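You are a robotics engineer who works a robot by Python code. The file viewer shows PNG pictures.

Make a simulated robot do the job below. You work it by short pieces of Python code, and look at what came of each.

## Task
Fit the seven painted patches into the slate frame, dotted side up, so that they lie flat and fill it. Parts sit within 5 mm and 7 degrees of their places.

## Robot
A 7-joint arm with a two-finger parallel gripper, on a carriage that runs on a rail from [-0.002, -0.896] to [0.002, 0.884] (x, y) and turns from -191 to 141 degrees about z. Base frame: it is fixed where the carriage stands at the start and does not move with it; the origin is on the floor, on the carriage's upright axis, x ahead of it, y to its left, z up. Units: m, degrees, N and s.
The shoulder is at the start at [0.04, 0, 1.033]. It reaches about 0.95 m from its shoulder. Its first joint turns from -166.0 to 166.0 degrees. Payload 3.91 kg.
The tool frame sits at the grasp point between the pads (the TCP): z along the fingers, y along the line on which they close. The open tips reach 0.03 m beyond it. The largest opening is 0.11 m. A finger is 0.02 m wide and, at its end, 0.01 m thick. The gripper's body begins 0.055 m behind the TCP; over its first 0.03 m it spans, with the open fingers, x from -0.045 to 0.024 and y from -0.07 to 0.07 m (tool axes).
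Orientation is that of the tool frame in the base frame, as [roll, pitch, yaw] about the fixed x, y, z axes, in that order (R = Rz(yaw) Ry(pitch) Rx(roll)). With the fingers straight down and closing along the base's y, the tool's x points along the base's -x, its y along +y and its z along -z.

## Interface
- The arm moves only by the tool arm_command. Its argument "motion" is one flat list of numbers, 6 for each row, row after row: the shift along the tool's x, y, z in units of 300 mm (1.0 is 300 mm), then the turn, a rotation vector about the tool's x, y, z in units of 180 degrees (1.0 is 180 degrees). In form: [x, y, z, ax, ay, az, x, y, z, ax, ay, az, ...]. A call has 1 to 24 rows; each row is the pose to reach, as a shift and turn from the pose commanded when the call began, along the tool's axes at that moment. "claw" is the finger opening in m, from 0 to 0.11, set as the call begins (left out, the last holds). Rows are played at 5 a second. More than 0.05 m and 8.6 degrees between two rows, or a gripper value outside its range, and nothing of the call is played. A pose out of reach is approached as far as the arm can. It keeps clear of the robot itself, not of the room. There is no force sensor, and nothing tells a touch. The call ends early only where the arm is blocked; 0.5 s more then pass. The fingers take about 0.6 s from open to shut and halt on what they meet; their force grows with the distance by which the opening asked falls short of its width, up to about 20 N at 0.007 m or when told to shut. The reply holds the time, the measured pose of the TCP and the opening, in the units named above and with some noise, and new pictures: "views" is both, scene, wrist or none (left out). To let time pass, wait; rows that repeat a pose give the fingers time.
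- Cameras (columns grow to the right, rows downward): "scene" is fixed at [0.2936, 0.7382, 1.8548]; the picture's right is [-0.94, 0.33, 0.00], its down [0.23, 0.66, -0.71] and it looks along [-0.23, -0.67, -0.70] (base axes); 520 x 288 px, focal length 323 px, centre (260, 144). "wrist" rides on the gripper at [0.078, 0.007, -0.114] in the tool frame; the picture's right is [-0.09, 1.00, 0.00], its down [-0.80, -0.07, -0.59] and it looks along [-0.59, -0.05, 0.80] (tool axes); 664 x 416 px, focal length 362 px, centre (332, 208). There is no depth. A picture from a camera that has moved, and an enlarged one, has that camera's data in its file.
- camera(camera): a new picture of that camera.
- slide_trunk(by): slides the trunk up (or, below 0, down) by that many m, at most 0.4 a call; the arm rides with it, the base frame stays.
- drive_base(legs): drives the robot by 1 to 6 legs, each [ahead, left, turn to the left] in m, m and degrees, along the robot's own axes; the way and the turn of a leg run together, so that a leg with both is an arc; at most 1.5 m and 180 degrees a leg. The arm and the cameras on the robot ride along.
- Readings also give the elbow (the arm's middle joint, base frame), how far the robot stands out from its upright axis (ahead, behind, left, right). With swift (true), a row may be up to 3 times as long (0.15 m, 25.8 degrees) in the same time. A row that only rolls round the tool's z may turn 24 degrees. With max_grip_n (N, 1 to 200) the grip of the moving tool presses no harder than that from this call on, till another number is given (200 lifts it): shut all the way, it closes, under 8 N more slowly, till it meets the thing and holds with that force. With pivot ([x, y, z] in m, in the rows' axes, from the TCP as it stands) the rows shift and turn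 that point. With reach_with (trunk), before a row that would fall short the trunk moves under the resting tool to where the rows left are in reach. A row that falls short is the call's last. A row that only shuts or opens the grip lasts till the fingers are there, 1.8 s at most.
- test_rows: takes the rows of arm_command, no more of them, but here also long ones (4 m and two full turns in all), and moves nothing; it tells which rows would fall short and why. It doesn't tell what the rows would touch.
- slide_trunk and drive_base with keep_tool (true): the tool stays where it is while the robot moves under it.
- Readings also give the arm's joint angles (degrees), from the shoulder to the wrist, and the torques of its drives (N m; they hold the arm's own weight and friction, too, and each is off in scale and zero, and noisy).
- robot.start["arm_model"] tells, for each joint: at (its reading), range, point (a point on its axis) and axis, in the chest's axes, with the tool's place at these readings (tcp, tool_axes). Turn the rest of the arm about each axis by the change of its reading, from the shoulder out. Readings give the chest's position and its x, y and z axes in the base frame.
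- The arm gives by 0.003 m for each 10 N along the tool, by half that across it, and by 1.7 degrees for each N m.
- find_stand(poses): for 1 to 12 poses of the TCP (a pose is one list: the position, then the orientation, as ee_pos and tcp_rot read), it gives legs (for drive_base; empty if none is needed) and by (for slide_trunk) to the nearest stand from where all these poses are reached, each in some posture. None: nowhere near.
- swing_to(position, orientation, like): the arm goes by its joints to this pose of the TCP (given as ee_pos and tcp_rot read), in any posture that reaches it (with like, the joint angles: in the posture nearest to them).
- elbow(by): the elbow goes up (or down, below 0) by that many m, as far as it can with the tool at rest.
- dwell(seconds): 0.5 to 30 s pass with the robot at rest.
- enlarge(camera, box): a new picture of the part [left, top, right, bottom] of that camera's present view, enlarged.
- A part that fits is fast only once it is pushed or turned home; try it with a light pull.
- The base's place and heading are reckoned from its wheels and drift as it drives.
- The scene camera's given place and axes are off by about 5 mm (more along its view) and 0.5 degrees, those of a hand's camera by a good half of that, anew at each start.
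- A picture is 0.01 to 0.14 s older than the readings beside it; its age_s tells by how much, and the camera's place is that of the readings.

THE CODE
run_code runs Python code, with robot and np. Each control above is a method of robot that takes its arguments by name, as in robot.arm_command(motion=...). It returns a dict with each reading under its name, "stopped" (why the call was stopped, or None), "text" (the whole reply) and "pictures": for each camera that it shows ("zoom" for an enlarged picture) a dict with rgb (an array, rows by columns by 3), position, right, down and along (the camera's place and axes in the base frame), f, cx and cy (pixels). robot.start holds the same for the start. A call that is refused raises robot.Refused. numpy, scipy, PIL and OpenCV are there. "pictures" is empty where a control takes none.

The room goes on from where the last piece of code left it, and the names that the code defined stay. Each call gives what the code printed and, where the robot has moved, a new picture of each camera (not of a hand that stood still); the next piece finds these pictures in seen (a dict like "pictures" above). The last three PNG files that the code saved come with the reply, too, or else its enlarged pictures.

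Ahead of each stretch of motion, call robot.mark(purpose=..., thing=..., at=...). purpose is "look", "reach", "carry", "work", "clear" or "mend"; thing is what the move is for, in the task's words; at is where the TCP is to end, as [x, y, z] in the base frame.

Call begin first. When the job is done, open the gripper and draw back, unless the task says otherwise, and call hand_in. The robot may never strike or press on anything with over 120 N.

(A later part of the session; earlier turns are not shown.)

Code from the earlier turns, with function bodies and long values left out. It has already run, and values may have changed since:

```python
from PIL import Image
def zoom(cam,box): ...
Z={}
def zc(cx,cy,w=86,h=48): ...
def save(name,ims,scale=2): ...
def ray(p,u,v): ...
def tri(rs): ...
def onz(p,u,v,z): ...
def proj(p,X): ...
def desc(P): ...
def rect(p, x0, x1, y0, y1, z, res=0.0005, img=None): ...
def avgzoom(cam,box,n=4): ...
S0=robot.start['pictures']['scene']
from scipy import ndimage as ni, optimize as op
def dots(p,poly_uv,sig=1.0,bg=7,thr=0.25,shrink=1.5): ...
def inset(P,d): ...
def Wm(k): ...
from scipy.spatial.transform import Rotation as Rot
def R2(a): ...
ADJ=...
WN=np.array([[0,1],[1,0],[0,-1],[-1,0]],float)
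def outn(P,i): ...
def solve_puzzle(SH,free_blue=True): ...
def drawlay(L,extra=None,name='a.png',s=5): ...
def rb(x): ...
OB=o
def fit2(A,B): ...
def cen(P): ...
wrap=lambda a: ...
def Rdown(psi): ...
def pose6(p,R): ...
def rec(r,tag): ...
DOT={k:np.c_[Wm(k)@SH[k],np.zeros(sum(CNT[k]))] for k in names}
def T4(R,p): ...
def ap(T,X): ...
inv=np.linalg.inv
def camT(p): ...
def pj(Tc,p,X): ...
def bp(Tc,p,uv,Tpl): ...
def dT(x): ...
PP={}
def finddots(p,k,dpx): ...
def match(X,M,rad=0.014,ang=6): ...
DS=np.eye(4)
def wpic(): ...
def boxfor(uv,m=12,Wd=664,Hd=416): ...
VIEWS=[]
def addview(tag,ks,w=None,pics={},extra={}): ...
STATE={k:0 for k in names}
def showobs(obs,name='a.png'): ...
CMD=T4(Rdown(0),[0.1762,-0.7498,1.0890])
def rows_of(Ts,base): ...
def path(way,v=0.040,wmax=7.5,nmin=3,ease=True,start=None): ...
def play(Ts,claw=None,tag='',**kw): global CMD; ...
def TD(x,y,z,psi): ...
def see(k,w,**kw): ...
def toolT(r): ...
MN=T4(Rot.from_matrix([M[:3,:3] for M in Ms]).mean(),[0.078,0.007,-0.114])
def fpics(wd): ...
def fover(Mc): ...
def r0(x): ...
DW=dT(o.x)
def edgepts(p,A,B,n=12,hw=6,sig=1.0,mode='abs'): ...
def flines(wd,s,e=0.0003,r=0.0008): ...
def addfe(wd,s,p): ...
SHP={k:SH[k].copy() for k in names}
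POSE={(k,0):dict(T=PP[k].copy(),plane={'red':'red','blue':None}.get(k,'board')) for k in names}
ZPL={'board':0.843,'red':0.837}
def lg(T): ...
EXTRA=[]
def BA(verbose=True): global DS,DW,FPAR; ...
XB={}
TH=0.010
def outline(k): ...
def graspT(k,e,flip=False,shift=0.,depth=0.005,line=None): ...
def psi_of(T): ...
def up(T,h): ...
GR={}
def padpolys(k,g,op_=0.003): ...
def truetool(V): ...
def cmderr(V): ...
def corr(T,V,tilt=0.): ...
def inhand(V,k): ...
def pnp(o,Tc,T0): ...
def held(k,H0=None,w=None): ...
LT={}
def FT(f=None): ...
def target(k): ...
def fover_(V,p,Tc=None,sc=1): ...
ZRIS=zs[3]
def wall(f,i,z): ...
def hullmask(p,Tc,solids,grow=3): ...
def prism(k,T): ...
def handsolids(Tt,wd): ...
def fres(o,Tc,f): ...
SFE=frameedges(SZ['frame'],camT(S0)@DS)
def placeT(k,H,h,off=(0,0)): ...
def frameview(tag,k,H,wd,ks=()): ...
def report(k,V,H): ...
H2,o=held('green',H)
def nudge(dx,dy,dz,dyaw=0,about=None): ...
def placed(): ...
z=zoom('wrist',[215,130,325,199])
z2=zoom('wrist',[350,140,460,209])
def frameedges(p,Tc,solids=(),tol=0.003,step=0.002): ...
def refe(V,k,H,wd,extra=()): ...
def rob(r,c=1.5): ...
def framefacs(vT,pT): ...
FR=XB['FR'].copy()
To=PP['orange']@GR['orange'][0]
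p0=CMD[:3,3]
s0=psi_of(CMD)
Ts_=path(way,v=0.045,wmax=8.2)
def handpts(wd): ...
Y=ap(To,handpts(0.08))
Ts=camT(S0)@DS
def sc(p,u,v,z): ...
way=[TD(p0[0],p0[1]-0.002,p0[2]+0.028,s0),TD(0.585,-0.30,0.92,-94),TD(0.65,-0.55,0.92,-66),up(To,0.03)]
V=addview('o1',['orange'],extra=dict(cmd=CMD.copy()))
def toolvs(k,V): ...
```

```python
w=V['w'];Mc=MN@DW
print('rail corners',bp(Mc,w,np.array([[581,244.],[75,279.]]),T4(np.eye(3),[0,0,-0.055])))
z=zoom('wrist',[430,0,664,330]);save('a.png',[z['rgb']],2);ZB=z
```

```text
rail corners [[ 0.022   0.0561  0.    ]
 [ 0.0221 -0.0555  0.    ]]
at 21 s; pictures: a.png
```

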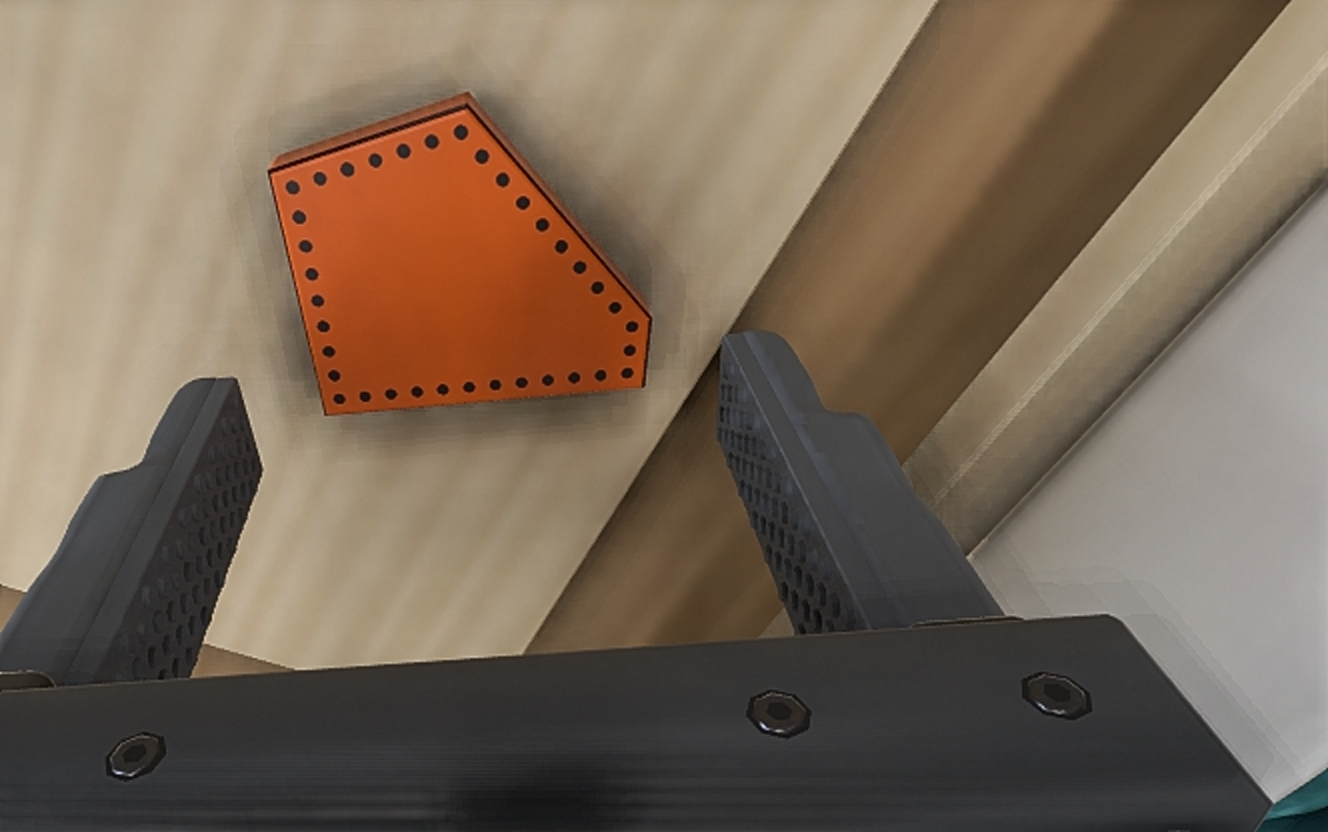

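```python
def wc(V,p,u,v,z): return bp(V['Tc'],p,np.array([[u,v]],float),T4(np.eye(3),[0,0,z]))[0]+[0,0,z]
Ts=camT(S0)@DS
for zz in(0.88,0.886,0.89): print('riser top',wc(V,ZB,940/2,495/2,zz),wc(V,ZB,1320/2,60/2,zz),'scene',sc(Z['d'],275/2,369/2,zz)[0])
for zz in(0.87,0.875): print('riser lower',wc(V,ZB,905/2,462/2,zz))
print('bin foot',wc(V,ZB,975/2,550/2,0.887),wc(V,ZB,1325/2,180/2,0.887))
for zz in(0.93,0.94,0.95,0.96): print('bin rim (inner edge)',wc(V,ZB,1275/2,800/2,zz),'scene inner',sc(OB,530/2.5,100/2.5,zz),sc(OB,487/2.5,400/2.5,zz))
print('board edge',wc(V,ZB,935/2,0,0.8288),wc(V,ZB,525/2,652/2,0.8288))
```

```text
riser top [ 0.7432 -0.5871  0.88  ] [ 0.7428 -0.515   0.88  ] scene 0.738583955429901
riser top [ 0.7382 -0.5847  0.886 ] [ 0.7378 -0.5161  0.886 ] scene 0.7358827552697028
riser top [ 0.7348 -0.5831  0.89  ] [ 0.7345 -0.5168  0.89  ] scene 0.7340819551629041
riser lower [ 0.7411 -0.5878  0.87  ]
riser lower [ 0.7373 -0.5859  0.875 ]
bin foot [ 0.7502 -0.5909  0.887 ] [ 0.75   -0.5257  0.887 ]
bin rim (inner edge) [ 0.7767 -0.5895  0.93  ] scene inner [ 0.7512 -0.5368  0.93  ] [ 0.7531 -0.3061  0.93  ]
bin rim (inner edge) [ 0.7584 -0.5825  0.94  ] scene inner [ 0.7463 -0.5231  0.94  ] [ 0.7482 -0.2948  0.94  ]
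bin rim (inner edge) [ 0.74   -0.5756  0.95  ] scene inner [ 0.7414 -0.5093  0.95  ] [ 0.7433 -0.2836  0.95  ]
bin rim (inner edge) [ 0.7217 -0.5686  0.96  ] scene inner [ 0.7366 -0.4955  0.96  ] [ 0.7384 -0.2723  0.96  ]
board edge [ 0.7168 -0.5257  0.8288] [ 0.717  -0.6931  0.8288]
at 21 s; pictures: none, as the robot has not moved
```

```python
def pickT(k,V,ze=0.0012):
    T=PP[k]@GR[k][0];Tn=corr(T,V);Tn[2,3]=T[2,3]-ze;return Tn
r=play(path([pickT('orange',V)],v=0.02),tag='o2')
V=addview('o2',['orange'],extra=dict(cmd=CMD.copy()));BA(False);toolvs('orange',V)
E=inv(GR['orange'][0])@inv(PP['orange'])@truetool(V)
if abs(E[2,3])<0.0009 and abs(E[0,3])<0.003:
    r=play([CMD.copy()],claw=0.0,max_grip_n=9,tag='o3');STATE['orange']=-1;H,o=held('orange')
```

```text
o2 t 22.2 rows 4 ee [0.6675, -0.609, 0.8642] err mm [ 0.6 -1.3  1.6] deg [-0.17 -0.1  -0.03] w 0.0811 
  q [8.4, 61.6, -30.6, 59.0, 29.3, 66.1, 23.8] elbow [0.3789, -0.417, 1.1845] chest z 1.0318
o2 orange 36 of 36 err mm 0.022
tool vs planned grasp [ 0.04 -0.47  0.88] [-0.06 -0.15 -0.21] cmderr [ 0.52 -0.98  0.33]
o3 t 23.5 rows 1 ee [0.6675, -0.6091, 0.8642] err mm [ 0.6 -1.4  1.6] deg [-0.17 -0.1  -0.03] w 0.0675 
  q [8.4, 61.6, -30.6, 59.0, 29.3, 66.0, 23.8] elbow [0.3789, -0.417, 1.1845] chest z 1.0318
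held orange 36 rms 0.08 shift [ 0.06  0.18 -0.84] rot [0.14 0.11 0.34]
   outline in tool mm [[-14.7, -34.1, 24.1], [35.3, -33.8, 24.0], [42.5, 2.8, 24.1], [-0.1, 34.2, 24.2], [-15.2, 32.6, 24.3]]
at 24 s; pictures: scene, wrist, 165_zoom.png, 168_zoom.png
```

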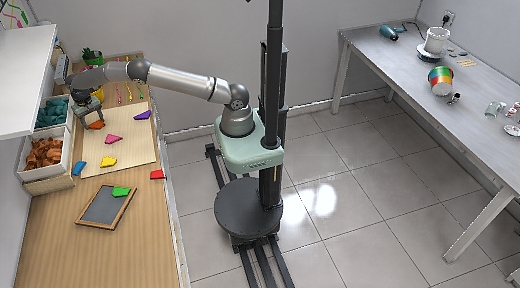

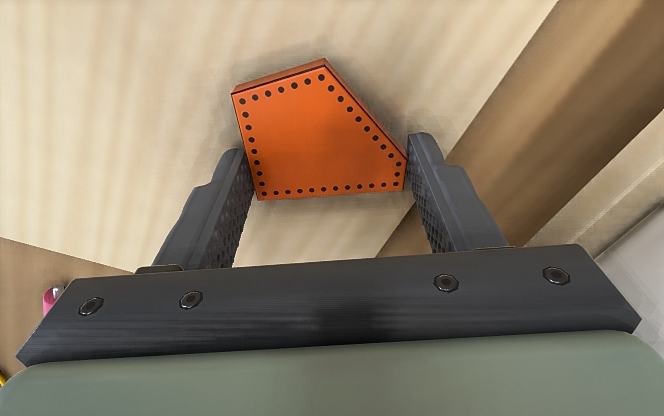

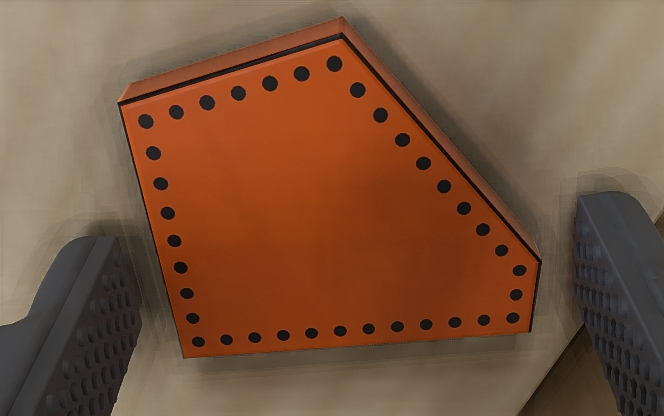

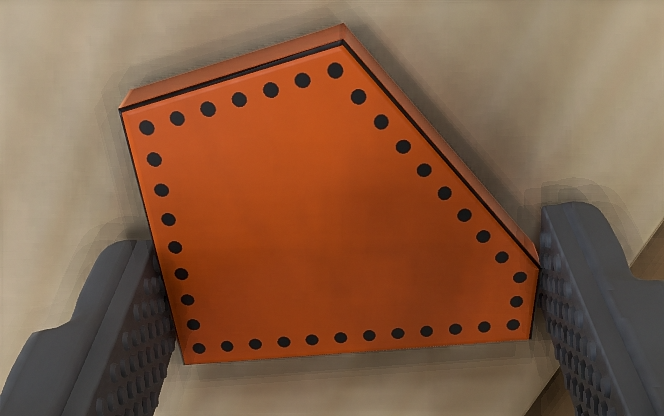

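```python
CE=np.array([0.0009,-0.0003,0.0012])
def hoverT(k,H,h=0.015,off=(0,0)):
    T=placeT(k,H,h,off);T[:3,3]-=CE;return T
Tp=hoverT('orange',H);print(Tp[:3,3],psi_of(Tp))
robot.mark(purpose='carry',thing='orange patch',at=up(Tp,-0.014)[:3,3].tolist())
p0=CMD[:3,3];s0=psi_of(CMD)
way=[TD(p0[0]-0.004,p0[1]+0.002,p0[2]+0.025,s0),TD(0.645,-0.53,0.91,s0+6),TD(Tp[0,3]+0.003,Tp[1,3]-0.05,0.912,psi_of(Tp)-3),up(Tp,0.014),Tp]
r=play(path(way,v=0.042),tag='o4')
H,o=held('orange',H)
V=frameview('o4','orange',H,0.0675,['green']);BA();FR=XB['FR'].copy();H,o=held('orange',H);report('orange',V,H)
def gaps(k,D):
    P=ap(D,np.c_[outline(k),np.full(len(SHP[k]),-TH)])[:,:2];out={}
    for a,i,b,j in ADJ:
        if b==k: a,i,b,j=b,j,a,i
        if a==k and STATE[b]>0:
            Q=ap(inv(FT())@PP[b],np.c_[outline(b),np.zeros(len(SHP[b]))])[:,:2];n=outn(Q,j)
            out[b]=[float(round((P[m%len(P)]-Q[j])@n*1000,2)) for m in(i,i+1)]
    return out
_report=report
def report(k,V,H): _report(k,V,H);print('   gaps',gaps(k,inv(FT())@truetool(V)@H))
report('orange',V,H);placed()
Image.fromarray(fover_(V,V['w'],sc=2)).save('a.png')
```

```text
[ 0.6337 -0.177   0.8796] -28.253785041615018
o4 t 26.7 rows 14 ee [0.6341, -0.176, 0.8806] err mm [0.4 1.  1. ] deg [ 0.29 -0.03  0.05] w 0.0675 
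  q [-30.5, 49.0, -23.8, 79.0, 21.8, 56.2, 30.1] elbow [0.3144, -0.2027, 1.2534] chest z 1.0318
held orange 36 rms 0.09 shift [ 0.05  0.18 -0.85] rot [0.11 0.11 0.34]
   outline in tool mm [[-14.7, -34.1, 24.1], [35.3, -33.8, 24.0], [42.5, 2.8, 24.1], [-0.1, 34.2, 24.2], [-15.2, 32.7, 24.2]]
o4 green 13 of 13 err mm 0.02
[(0, 9), (3, 23), (0, 23), (3, 13)]
chi2 412 n 2038 it 6 finger rms px 0.81 F [0.5566 0.782 ]
DW [ 0.08  0.24  0.44  0.68 -1.55  1.62] +- [0.04 0.04 0.03 0.13 0.13 0.33]
DS [-0.07 -0.27 -0.51 -6.93 -0.14  3.78]
{'board': (np.float64(0.8386), np.float64(0.36)), 'red': (np.float64(0.8311), np.float64(0.39)), 'frame': (np.float64(0.8416), np.float64(0.38))}
   g8 [ 0.04 -0.02 -0.06 -0.07  0.48  0.64]
   g10 [-0.02 -0.05  0.02 -0.27  0.36 -1.09]
   o1 [-0.02 -0.08 -0.09 -0.28 -0.05  0.76]
   o2 [-0.05  0.   -0.05  0.28 -0.63 -0.54]
   o4 [ 0.14 -0.05  0.15  0.1  -0.93  1.13]
FR [ 0.6164 -0.1158 -2.0717  0.0803  0.0615  0.8309  0.0048] +- [0.28 0.31 0.8  0.1  0.07 0.4  0.17]
held orange 36 rms 0.09 shift [ 0.02  0.17 -0.8 ] rot [0.11 0.13 0.32]
   outline in tool mm [[-14.7, -34.1, 24.2], [35.3, -33.8, 24.1], [42.5, 2.7, 24.1], [-0.1, 34.2, 24.3], [-15.2, 32.7, 24.3]]
orange offset in frame mm [-1.43 -0.84] yaw 0.03 bottom above floor [15.4 15.3 15.6 15.9 15.9]
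   wall gaps [np.float64(1.98), np.float64(2.41), np.float64(63.51), np.float64(89.83)] cmderr [0.4537 1.2043 1.129 ] [ 0.3236 -0.2494 -0.0181]
orange offset in frame mm [-1.43 -0.84] yaw 0.03 bottom above floor [15.4 15.3 15.6 15.9 15.9]
   wall gaps [np.float64(1.98), np.float64(2.41), np.float64(63.51), np.float64(89.83)] cmderr [0.4537 1.2043 1.129 ] [ 0.3236 -0.2494 -0.0181]
   gaps {'green': [0.95, 1.08]}
green offset mm [-0.71 -0.27] yaw 0.18 wall gaps [52.81, 1.41, 0.84, 112.66]
at 27 s; pictures: scene, wrist, a.png
```

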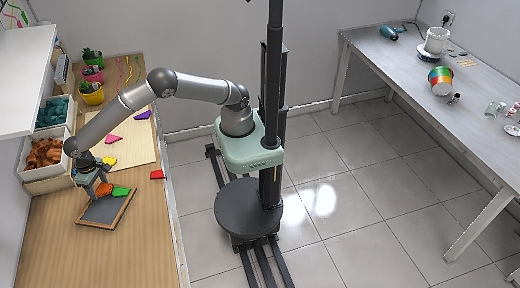

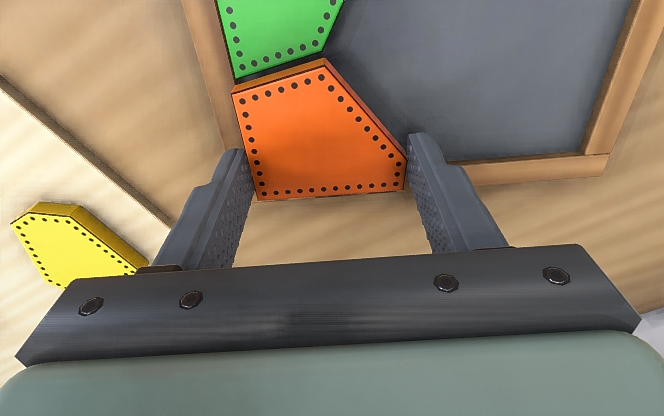

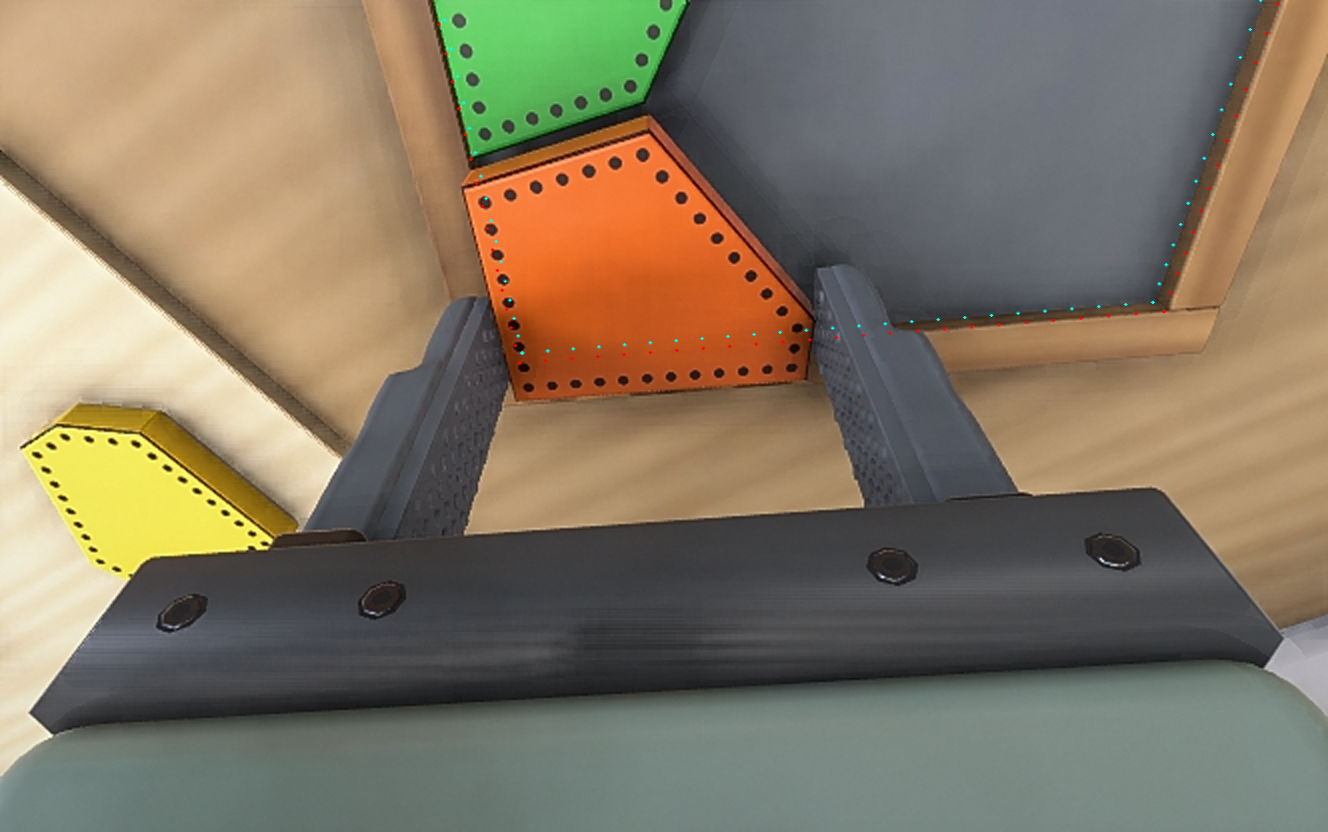

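```python
def resid(Vs):
  for V_ in Vs:
    for o in V_['obs']:
        r_=pj(V_['Tc'],o['pic'],ap(POSE[o['k'],o['state']]['T'],DOT[o['k']][o['id']]))-o['uv'];print(V_['tag'],o['k'],'rms',np.sqrt((r_**2).mean()).round(2),'mean',r_.mean(0).round(2))
    for o in V_.get('fe',[]): print('   wall',o['i'],fres(o,V_['Tc'],FR).round(1))
resid(VIEWS[5:]);print(V['obs'][0]['id'])
print([fres(o,camT(S0)@DS,FR).mean().round(2) for o in SFE])
T_,e=pnp(V['obs'][0],V['Tc'],PP['green']);print(lg(inv(PP['green'])@T_),e)
o=addview('tmp',['yellow'])['obs'];VIEWS.pop()
if o: T_,e=pnp(o[0],V['Tc'],PP['yellow']);print(lg(inv(PP['yellow'])@T_),e)
Image.fromarray(np.vstack([np.hstack([fover_(V,z) for z in V['zs'][i:i+2]]) for i in range(0,len(V['zs'])-1,2)])).save('a.png')
```

```text
g6 blue rms 0.08 mean [0. 0.]
g6 red rms 0.11 mean [0.01 0.01]
   wall 2 [ 0.2  0.1 -0.1  0.1 -0.1 -0.  -0.1  0.   0.1 -0.2 -0.2  0.  -0.3  0.1]
   wall 0 [ 0.  -0.1 -0.2 -0.  -0.1 -0.3 -0.3]
   wall 1 [-0.3 -0.2 -0.   0.   0.  -0.   0.1  0.  -0.2]
   wall 0 [ 0.1 -0.  -0.1  0.  -0.1  0.1 -0.  -0.1 -0.  -0.1 -0.  -0.1 -0.1]
g7 blue rms 0.07 mean [-0.  0.]
   wall 2 [ 0.5  0.2 -0.2 -0.2 -0.1 -0.3 -0.4 -0.3 -0.1  0.1  0.4]
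   wall 1 [ 0.   0.  -0.1 -0.1 -0.1]
   wall 0 [-0.  -0.1 -0.1  0.1 -0.1  0.   0.  -0.   0.  -0.1 -0.1 -0.1 -0.1 -0.1  0.  -0.  -0.1 -0.   0.  -0.1  0.  -0.1]
   wall 0 [-0.   0.  -0.  -0.1  0.1  0.   0.1  0.1  0.1  0.   0.   0.1  0.   0.1  0.  -0.1  0.   0.   0.1  0. ]
   wall 1 [-0.1 -0.1  0.1  0. ]
   wall 2 [ 1.6 -0.2 -0.5 -0.4 -0.2 -0.1  0.1  0.4]
   wall 1 [-0.   0.3 -0.1  0.1]
   wall 0 [ 0.2  0.1  0.1 -0.   0.1  0.1 -0.  -0.1 -0.   0.   0.  -0.   0.   0.1  0.1  0.  -0.   0.  -0.  -0.   0. ]
   wall 0 [ 0.1  0.   0.1 -0.  -0.1 -0.   0.1 -0.1 -0.1  0.  -0.1 -0.  -0.1 -0.  -0.  -0.1  0.  -0.1 -0.   0.1 -0.1  0.1]
   wall 1 [-0.1  0.1 -0.1 -0.2]
g10 green rms 0.1 mean [-0.01 -0.01]
   wall 2 [-0.   0.1 -0.2 -0.2 -0.2 -0.1 -0.2  0.1]
   wall 0 [ 0.1  0.2  0.3  0.2  0.1  0.1  0.1  0.1  0.  -0.   0.1 -0.   0.   0.1  0.   0.1  0.1  0.2  0.1  0.  -0. ]
   wall 0 [ 0.1 -0.1 -0.1  0.  -0.1 -0.1 -0.  -0.   0.1 -0.   0.  -0.2  0.  -0.1  0.  -0.1 -0.1 -0.  -0.1 -0.1 -0.2 -0.1]
   wall 1 [0.4 0.6 0.8]
o1 orange rms 0.08 mean [0. 0.]
o2 orange rms 0.08 mean [-0.  0.]
o4 green rms 0.15 mean [-0.02  0.02]
   wall 0 [-0.1 -0.2 -0.1 -0.1  0.  -0.   0.2 -0.   0.1]
   wall 3 [-5.2 -5.1 -5.1 -5.1 -5.1 -5.1 -5.  -5.1 -5.1 -5.  -5.1 -5.1 -5.1 -5.  -5.1 -5.  -5.1 -5.1 -5.  -5.1 -5.1 -5.1 -5. ]
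   wall 0 [-0.1 -0.1 -0.  -0.1 -0.1 -0.1 -0.2 -0.1  0.  -0.1 -0.1 -0.2 -0.1 -0.2 -0.2  0.  -0.   0.  -0.1 -0.1 -0.2 -0.1  0. ]
   wall 3 [-4.9 -5.  -5.  -5.  -5.1 -5.1 -5.1 -5.1 -5.1 -5.  -5.1 -5.  -5.1]
[21  9 20 10 19 11 12 13 18 14 15 16 17]
[np.float64(0.2), np.float64(-0.14), np.float64(0.11), np.float64(-0.2)]
[ 0.0011  0.0042  0.0014  0.     -0.      0.0001] 0.12116277956993589
tmp yellow 24 of 24 err mm 0.024
[ 0.002   0.0008  0.0004 -0.0004  0.0004  0.0003] 0.09891749539957913
at 27 s; pictures: a.png
```

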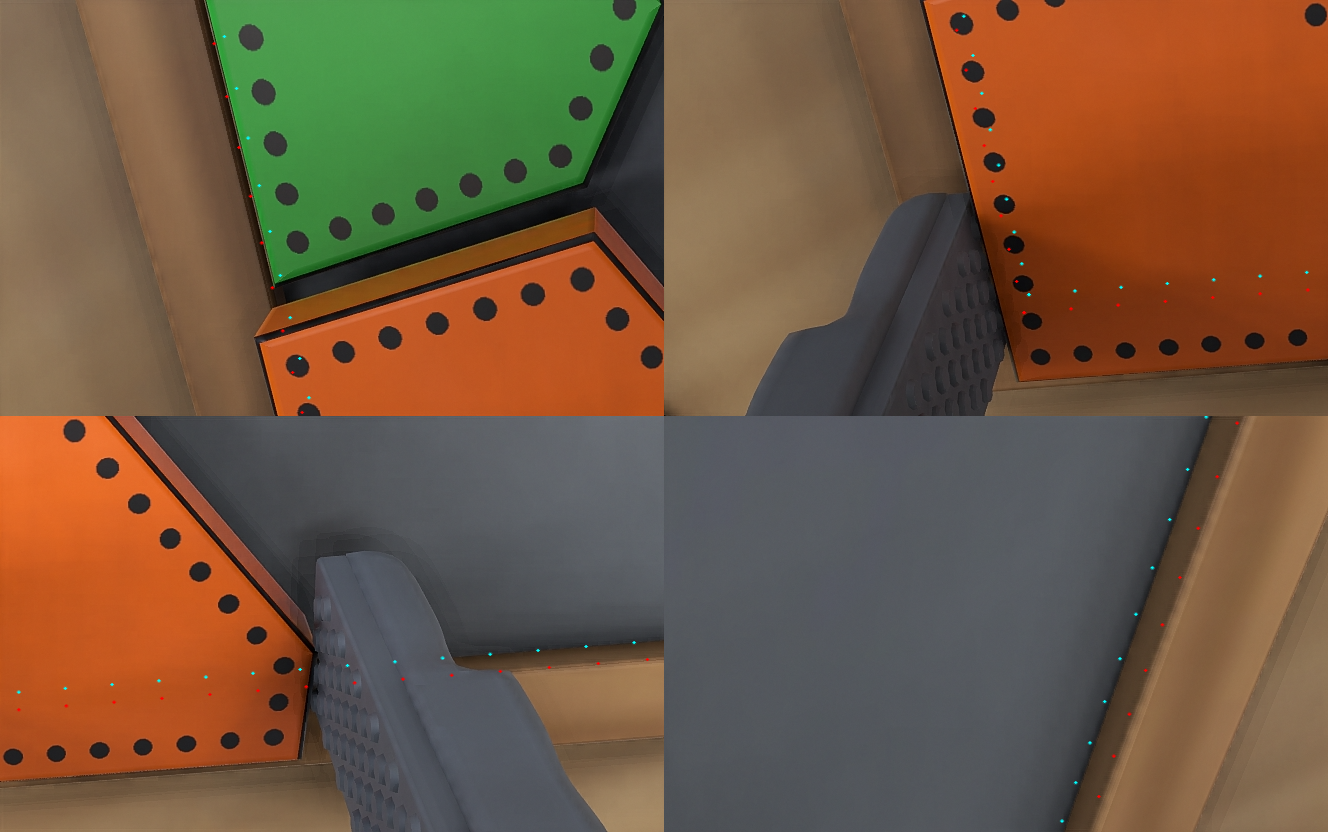

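```python
def framefacs(vT,pT):
    fs=[]
    for i,V in enumerate(VIEWS):
        for o in V.get('fe',[]): fs.append((['DW',('v',i),'FR'],lambda b,o=o,i=i:rob(fres(o,vT(i,b),b['FR'])/1.0,6)))
    for o in SFE: fs.append((['DS','FR'],lambda b,o=o:fres(o,camT(S0)@dT(b['DS']),b['FR'])/2.5))
    fs.append((['FR',('z','frame')],lambda b:np.array([(b['FR'][6]-0.0049)/0.0003,(b['FR'][5]+TH-b['z','frame'][0])/0.0005])))
    return fs
EXTRA[:]=[framefacs]
V['obs']+=o
BA();FR=XB['FR'].copy();H,o=held('orange',H);report('orange',V,H);placed();resid(VIEWS[-1:])
print([fres(o,camT(S0)@DS,FR).mean().round(2) for o in SFE]);print(FR[3:]*1000,ZPL['frame']-FR[5])
```

```text
chi2 247 n 2086 it 3 finger rms px 0.82 F [0.5731 0.7768]
DW [ 0.07  0.2   0.43  0.78 -1.57  1.57] +- [0.04 0.04 0.03 0.13 0.13 0.33]
DS [-0.05 -0.25 -0.53 -7.02  0.1   2.74]
{'board': (np.float64(0.8388), np.float64(0.35)), 'red': (np.float64(0.8309), np.float64(0.38)), 'frame': (np.float64(0.8415), np.float64(0.36))}
   g8 [ 0.03 -0.01 -0.05 -0.04  0.47  0.53]
   g10 [-0.01 -0.04  0.02 -0.23  0.24 -1.2 ]
   o1 [-0.02 -0.06 -0.07 -0.33  0.08  0.95]
   o2 [-0.05  0.01 -0.03  0.21 -0.51 -0.36]
   o4 [ 0.07  0.03  0.09  0.4  -0.86  0.82]
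FR [ 0.6164 -0.1157 -2.0712  0.0804  0.0615  0.8307  0.0049] +- [0.28 0.31 0.8  0.14 0.09 0.42 0.27]
held orange 36 rms 0.09 shift [ 0.02  0.17 -0.79] rot [0.11 0.12 0.32]
   outline in tool mm [[-14.8, -34.2, 24.2], [35.3, -33.8, 24.1], [42.5, 2.7, 24.1], [-0.1, 34.2, 24.3], [-15.2, 32.7, 24.3]]
orange offset in frame mm [-1.23 -0.74] yaw -0.05 bottom above floor [15.3 15.2 15.4 15.6 15.6]
   wall gaps [np.float64(1.9), np.float64(2.34), np.float64(63.62), np.float64(90.19)] cmderr [0.5653 1.0736 0.7833] [ 0.2541 -0.1755 -0.0745]
   gaps {'green': [0.99, 1.15]}
green offset mm [-0.58 -0.26] yaw 0.16 wall gaps [52.84, 1.43, 0.87, 112.93]
o4 green rms 0.13 mean [-0.  0.]
o4 yellow rms 0.09 mean [ 0. -0.]
   wall 0 [ 0.  -0.1 -0.  -0.   0.2  0.1  0.3  0.1  0.2]
   wall 3 [ 0.   0.1  0.1  0.1  0.1  0.   0.1  0.1 -0.   0.1  0.  -0.   0.   0.1 -0.   0.1 -0.  -0.1  0.  -0.1 -0.  -0.  -0. ]
   wall 0 [-0.  -0.  -0.  -0.  -0.1 -0.  -0.2 -0.1  0.1 -0.1 -0.1 -0.1 -0.1 -0.1 -0.1  0.1  0.1  0.1  0.  -0.  -0.  -0.   0.1]
   wall 3 [ 0.1  0.  -0.  -0.  -0.1 -0.1 -0.1 -0.1 -0.1  0.  -0.1  0.  -0.1]
[np.float64(0.27), np.float64(-0.06), np.float64(0.01), np.float64(-0.13)]
[ 80.4183  61.5234 830.7099   4.8539] 0.01082601253875215
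at 27 s; pictures: 186_zoom.png
```

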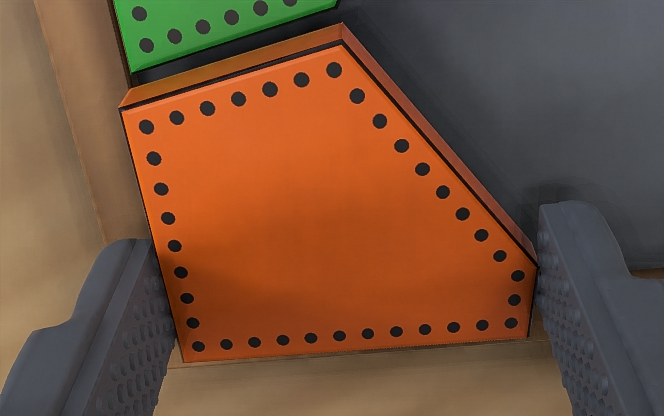

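```python
TH=0.0105
def lower(k,V,H,h,off=(0,0),tag='',dyaw=0.):
    T=up(FT()@T4(np.eye(3),[off[0],off[1],0])@LT[k]@T4(Rot.from_euler('z',dyaw,degrees=True),[0,0,0]),TH+h)@inv(H)
    Tn=corr(T,V,tilt=1);print('step',((Tn[:3,3]-CMD[:3,3])*1000).round(2));dz=CMD[2,3]-Tn[2,3]
    return play([up(Tn,dz*0.85),up(Tn,dz*0.55),up(Tn,dz*0.2),Tn],tag=tag)
r=lower('orange',V,H,0.0007,(0.0001,0.0001),'o5')
H2,o=held('orange',H)
V=frameview('o5','orange',H2,0.0675,['green','yellow']);BA(False);FR=XB['FR'].copy();H2,o=held('orange',H);report('orange',V,H2);placed()
```

```text
step [  0.18  -1.44 -14.24]
o5 t 27.9 rows 4 ee [0.6352, -0.1797, 0.8656] err mm [ 1.3 -1.3  0.3] deg [ 0.03 -0.15 -0.1 ] w 0.0675 
  q [-30.3, 50.4, -23.6, 78.9, 21.8, 55.1, 30.0] elbow [0.318, -0.2034, 1.2478] chest z 1.0318
held orange 36 rms 0.09 shift [-0.    0.17 -0.8 ] rot [0.1  0.17 0.32]
   outline in tool mm [[-14.8, -34.2, 24.2], [35.3, -33.8, 24.0], [42.5, 2.7, 24.1], [-0.1, 34.2, 24.3], [-15.2, 32.7, 24.3]]
o5 green 13 of 13 err mm 0.018
o5 yellow 20 of 20 err mm 0.022
[(0, 6), (3, 15), (0, 27), (3, 15)]
held orange 36 rms 0.09 shift [-0.05  0.16 -0.71] rot [0.1  0.16 0.31]
   outline in tool mm [[-14.8, -34.2, 24.3], [35.2, -33.8, 24.1], [42.5, 2.7, 24.2], [-0.2, 34.2, 24.4], [-15.2, 32.7, 24.4]]
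orange offset in frame mm [0.7  1.13] yaw -0.06 bottom above floor [0.6 0.6 0.5 0.4 0.5]
   wall gaps [np.float64(0.05), np.float64(0.37), np.float64(65.53), np.float64(92.25)] cmderr [0.9927 0.1309 0.4136] [ 0.0691 -0.1993 -0.1246]
   gaps {'green': [2.44, 2.6]}
green offset mm [-0.56 -0.27] yaw 0.16 wall gaps [52.88, 1.46, 0.89, 112.99]
at 28 s; pictures: scene, wrist, 197_zoom.png, 198_zoom.png, 200_zoom.png
```

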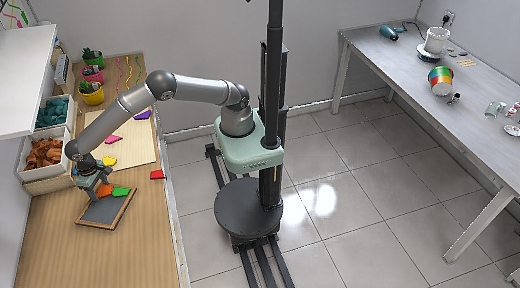

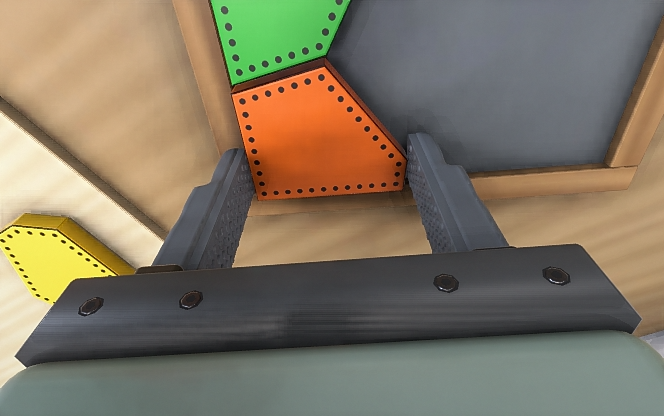

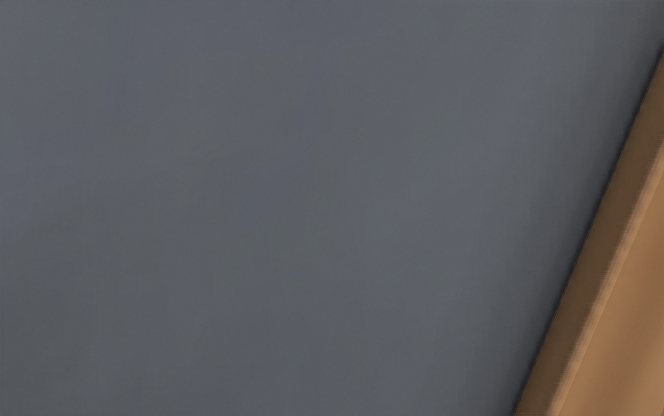

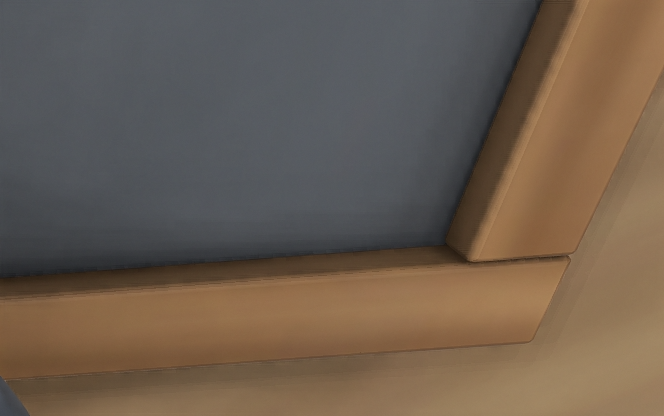

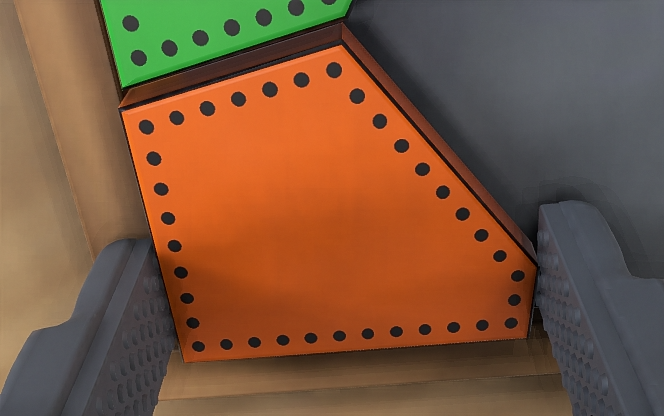

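```python
def release(k,wd,tag,ks):
    global FR
    robot.mark(purpose='clear',thing=k+' patch',at=CMD[:3,3].tolist())
    r=play([CMD.copy()],claw=wd,tag=tag)
    STATE[k]=1;POSE[k,1]=dict(T=target(k),plane='frame');PP[k]=target(k)
    V=frameview(tag,None,None,wd,[k]+ks);BA(False);FR=XB['FR'].copy();placed()
    T_,e=pnp(V['obs'][0],V['Tc'],PP[k]);print('free fit: tilt deg',np.degrees(T_[2,:2]).round(2),'z mm',round((T_[2,3]-ZPL['frame'])*1000,2),'rms',round(e,2));resid([V]);return V
V=release('orange',0.076,'o6',['green','yellow'])
GR['purple']=graspT('purple',4,flip=True);To=PP['purple']@GR['purple'][0];print(To[:3,3],psi_of(To),GR['purple'][1])
```

```text
o6 t 28.4 rows 1 ee [0.6352, -0.1797, 0.8655] err mm [ 1.3 -1.3  0.2] deg [ 0.03 -0.15 -0.1 ] w 0.076 
  q [-30.2, 50.4, -23.6, 79.0, 21.8, 55.1, 30.0] elbow [0.318, -0.2034, 1.2478] chest z 1.0318
o6 orange 36 of 36 err mm 0.021
o6 green 13 of 13 err mm 0.019
o6 yellow 20 of 20 err mm 0.021
[(0, 4), (3, 15), (0, 25), (3, 15)]
green offset mm [-0.57 -0.27] yaw 0.16 wall gaps [52.89, 1.47, 0.89, 112.99]
orange offset mm [0.73 1.18] yaw -0.07 wall gaps [0.01, 0.35, 65.56, 92.25]
free fit: tilt deg [-0.01 -0.02] z mm 0.02 rms 0.08
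o6 orange rms 0.08 mean [-0. -0.]
o6 green rms 0.12 mean [0.   0.01]
o6 yellow rms 0.08 mean [-0. -0.]
   wall 0 [ 0.1  0.   0.1 -0.1]
   wall 3 [ 0.   0.   0.1  0.   0.1  0.1 -0.   0.1 -0.   0.1 -0.  -0.1 -0.  -0.1 -0.1]
   wall 0 [-0.1 -0.1  0.1 -0.1 -0.1  0.1  0.   0.  -0.1  0.1 -0.1 -0.1 -0.1  0.1  0.  -0.1  0.1 -0.1 -0.1 -0.   0.1  0.1  0.1  0.1  0.1]
   wall 3 [ 0.  -0.   0.1  0.   0.   0.1 -0.   0.1  0.  -0.1 -0.1  0.  -0.  -0.1 -0. ]
[ 0.4349 -0.5991  0.8635] 22.355969508989446 0.05018490879608334
at 28 s; pictures: scene, wrist, 210_zoom.png, 211_zoom.png, 212_zoom.png
```

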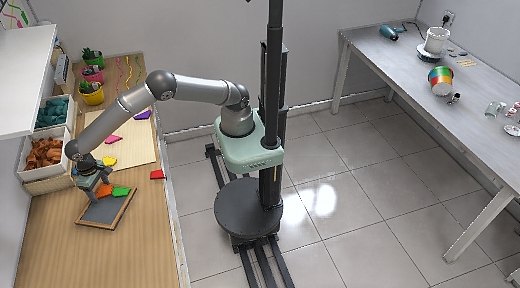

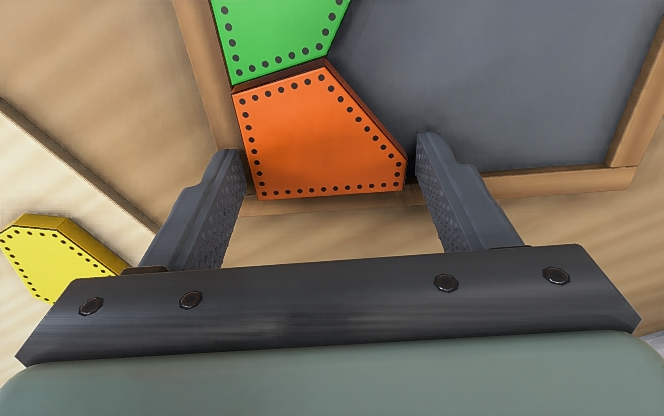

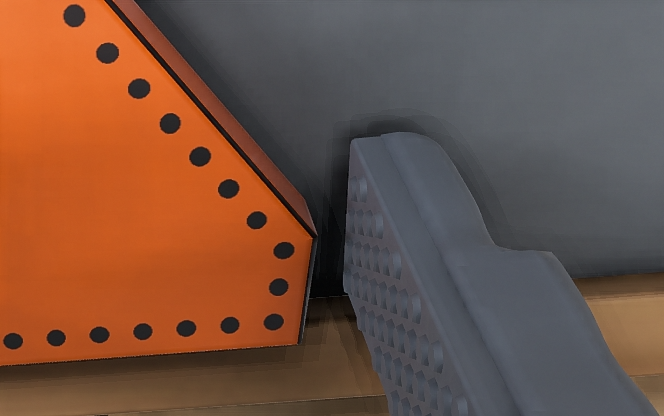

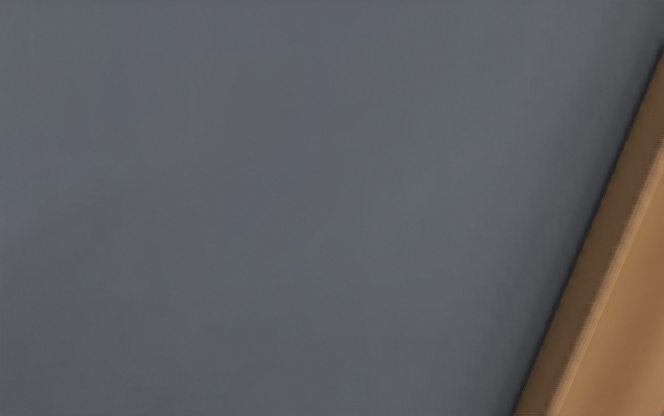

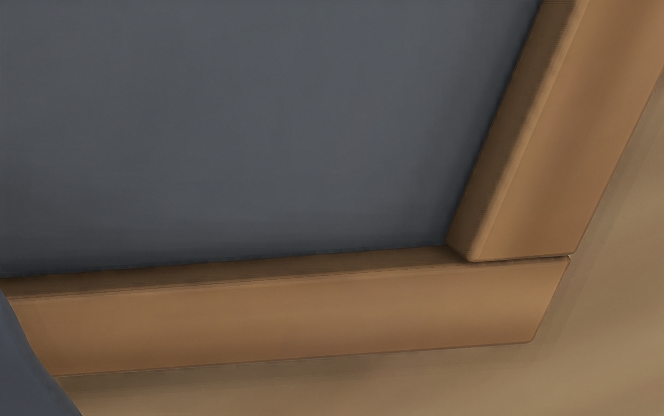

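```python
def reach(k,mids,tag,claw=None,ce=(0.0007,-0.0006,0.0008),ks=()):
    T=PP[k]@GR[k][0];T[:3,3]-=ce
    robot.mark(purpose='reach',thing=k+' patch',at=T[:3,3].tolist())
    way=[up(CMD,0.026)]+mids+[up(T,0.022),T]
    Ts_=path(way,v=0.043,wmax=8.2)
    t=robot.test_rows(motion=rows_of(Ts_[:24],CMD))['text']
    if 'every row' not in t: print(t);return None
    r=play(Ts_,claw=claw,tag=tag)
    V=addview(tag,[k]+list(ks),extra=dict(cmd=CMD.copy()));BA(False);toolvs(k,V);return V
def close(k,V,tag):
    E=inv(GR[k][0])@inv(PP[k])@truetool(V)
    if abs(E[2,3])<0.001 and abs(E[0,3])<0.003 and abs(E[1,3])<0.003:
        r=play([CMD.copy()],claw=0.0,max_grip_n=9,tag=tag);STATE[k]=-1;return held(k)[0]
    print('not closed')
V=reach('purple',[TD(0.585,-0.28,0.915,-17),TD(0.46,-0.55,0.915,17)],'p1',ks=['pink'])
H=close('purple',V,'p2')
```

```text
p1 t 32.0 rows 16 ee [0.4361, -0.5986, 0.8647] err mm [ 1.9 -0.1  2. ] deg [0.   0.   0.04] w 0.076 
  q [19.0, 32.1, -16.5, 113.1, 14.6, 36.7, -67.2] elbow [0.2556, -0.4309, 1.3347] chest z 1.0323
p1 purple 40 of 40 err mm 0.024
tool vs planned grasp [-0.88  0.86  0.74] [-0.07  0.04  0.05] cmderr [1.12 0.47 0.08]
p2 t 33.8 rows 1 ee [0.4362, -0.5983, 0.865] err mm [2.  0.2 2.3] deg [0.   0.   0.04] w 0.0498 
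  q [18.9, 32.1, -16.5, 113.1, 14.6, 36.7, -67.2] elbow [0.2553, -0.4322, 1.3363] chest z 1.0323
held purple 36 rms 0.07 shift [ 1.11  0.05 -0.38] rot [ 0.   -0.04  0.08]
   outline in tool mm [[39.5, -25.0, 24.6], [38.0, -10.0, 24.6], [1.1, 25.1, 24.6], [-51.0, -10.1, 24.6], [-50.9, -25.1, 24.6]]
at 34 s; pictures: scene, wrist, 217_zoom.png, 220_zoom.png
```

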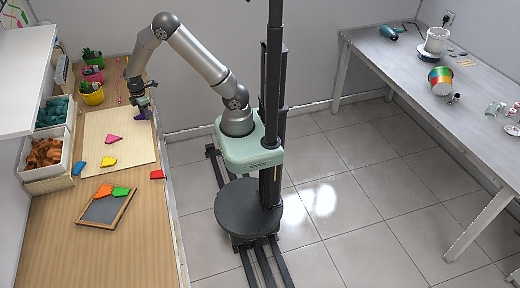

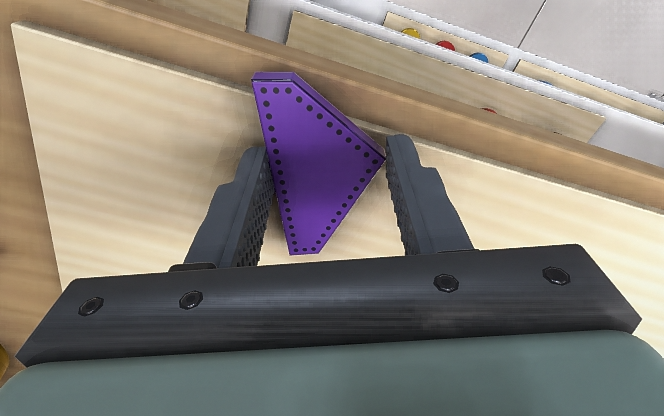

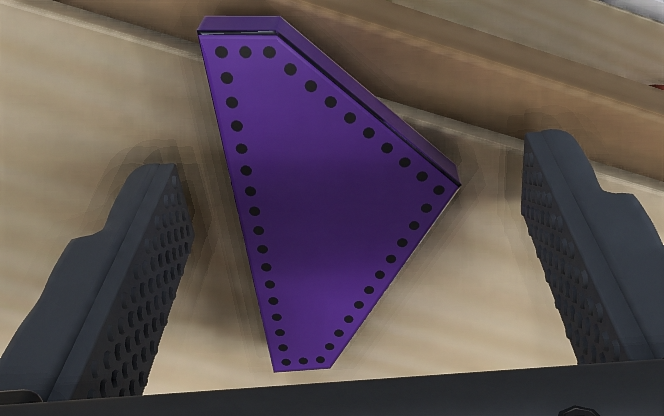

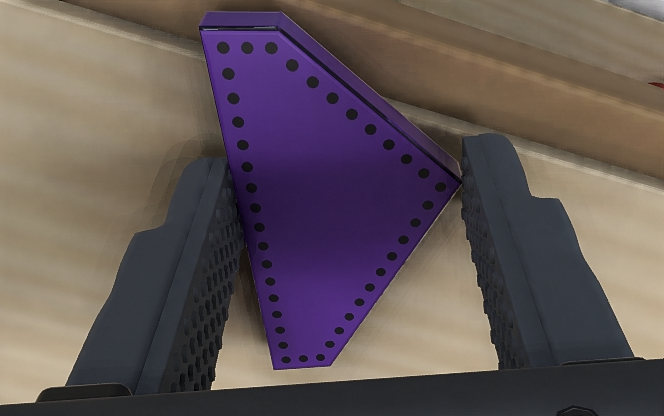

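```python
CE=np.array([0.0009,0.0,0.0008])
def carry(k,H,mids,tag,wd,ks,h=0.015,off=(0,0)):
    global FR
    Tp=hoverT(k,H,h,off);robot.mark(purpose='carry',thing=k+' patch',at=up(Tp,-h)[:3,3].tolist())
    Ts_=path([up(CMD,0.022)]+mids(Tp)+[up(Tp,0.016),Tp],v=0.042,wmax=8.0)
    t=robot.test_rows(motion=rows_of(Ts_[:24],CMD))['text']
    if 'every row' not in t: print(t);return None
    r=play(Ts_,tag=tag)
    H,o=held(k,H);V=frameview(tag,k,H,wd,ks);BA(False);FR=XB['FR'].copy();H,o=held(k,H);report(k,V,H);placed();resid([V]);return V,H
V,H=carry('purple',H,lambda Tp:[TD(0.46,-0.545,0.91,27),TD(Tp[0,3]-0.03,Tp[1,3]-0.06,0.912,psi_of(Tp)-4)],'p3',0.0498,['orange','green'])
Image.fromarray(fover_(V,V['w'],sc=2)).save('a.png')
```

```text
p3 t 37.4 rows 16 ee [0.661, -0.1075, 0.8817] err mm [1.1 0.2 2.1] deg [ 0.03 -0.02 -0.2 ] w 0.0498 
  q [-23.6, 54.3, -4.7, 64.0, 4.3, 61.8, -42.6] elbow [0.343, -0.2178, 1.2246] chest z 1.0319
held purple 40 rms 0.07 shift [ 1.12  0.03 -0.34] rot [-0.01 -0.05  0.07]
   outline in tool mm [[39.5, -25.0, 24.7], [38.0, -10.0, 24.7], [1.1, 25.1, 24.7], [-51.0, -10.1, 24.6], [-50.9, -25.1, 24.6]]
p3 orange 10 of 10 err mm 0.014
[(3, 21), (2, 23), (2, 32), (2, 4), (3, 6)]
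held purple 40 rms 0.07 shift [ 1.08  0.02 -0.27] rot [-0.02 -0.05  0.07]
   outline in tool mm [[39.5, -25.0, 24.8], [38.0, -10.1, 24.8], [1.0, 25.1, 24.7], [-51.0, -10.1, 24.7], [-51.0, -25.1, 24.7]]
purple offset in frame mm [-0.62 -0.42] yaw -0.17 bottom above floor [15.9 15.9 15.9 15.9 15.9]
   wall gaps [np.float64(1.44), np.float64(69.97), np.float64(71.31), np.float64(0.49)] cmderr [0.7306 0.6153 1.7639] [ 0.044   0.0068 -0.18  ]
   gaps {'orange': [2.59, 2.6]}
green offset mm [-0.56 -0.28] yaw 0.17 wall gaps [52.89, 1.48, 0.89, 113.01]
orange offset mm [0.73 1.17] yaw -0.07 wall gaps [0.02, 0.36, 65.56, 92.27]
p3 orange rms 0.08 mean [-0.  0.]
   wall 3 [-0.  -0.1  0.  -0.  -0.  -0.1 -0.1 -0.1 -0.  -0.   0.1  0.1  0.1  0.1 -0.1 -0.  -0.   0.  -0.1 -0.   0.1]
   wall 2 [ 0.2  0.  -0.1  0.1 -0.1  0.2 -0.   0.3  0.1  0.1 -0.   0.1  0.1 -0.1 -0.   0.  -0.1  0.   0.   0.  -0.1  0.1 -0. ]
   wall 2 [ 0.1  0.   0.1 -0.   0.   0.  -0.  -0.2 -0.1  0.   0.1 -0.1  0.1  0.  -0.1 -0.1 -0.1 -0.1 -0.  -0.1  0.  -0.1 -0.  -0.1 -0.1 -0.1  0.  -0.2  0.
  0.   0.   0.2]
   wall 2 [ 0.2 -0.2  0.1 -0. ]
   wall 3 [-0.1 -0.2 -0.  -0.  -0.  -0. ]
at 37 s; pictures: scene, wrist, a.png
```

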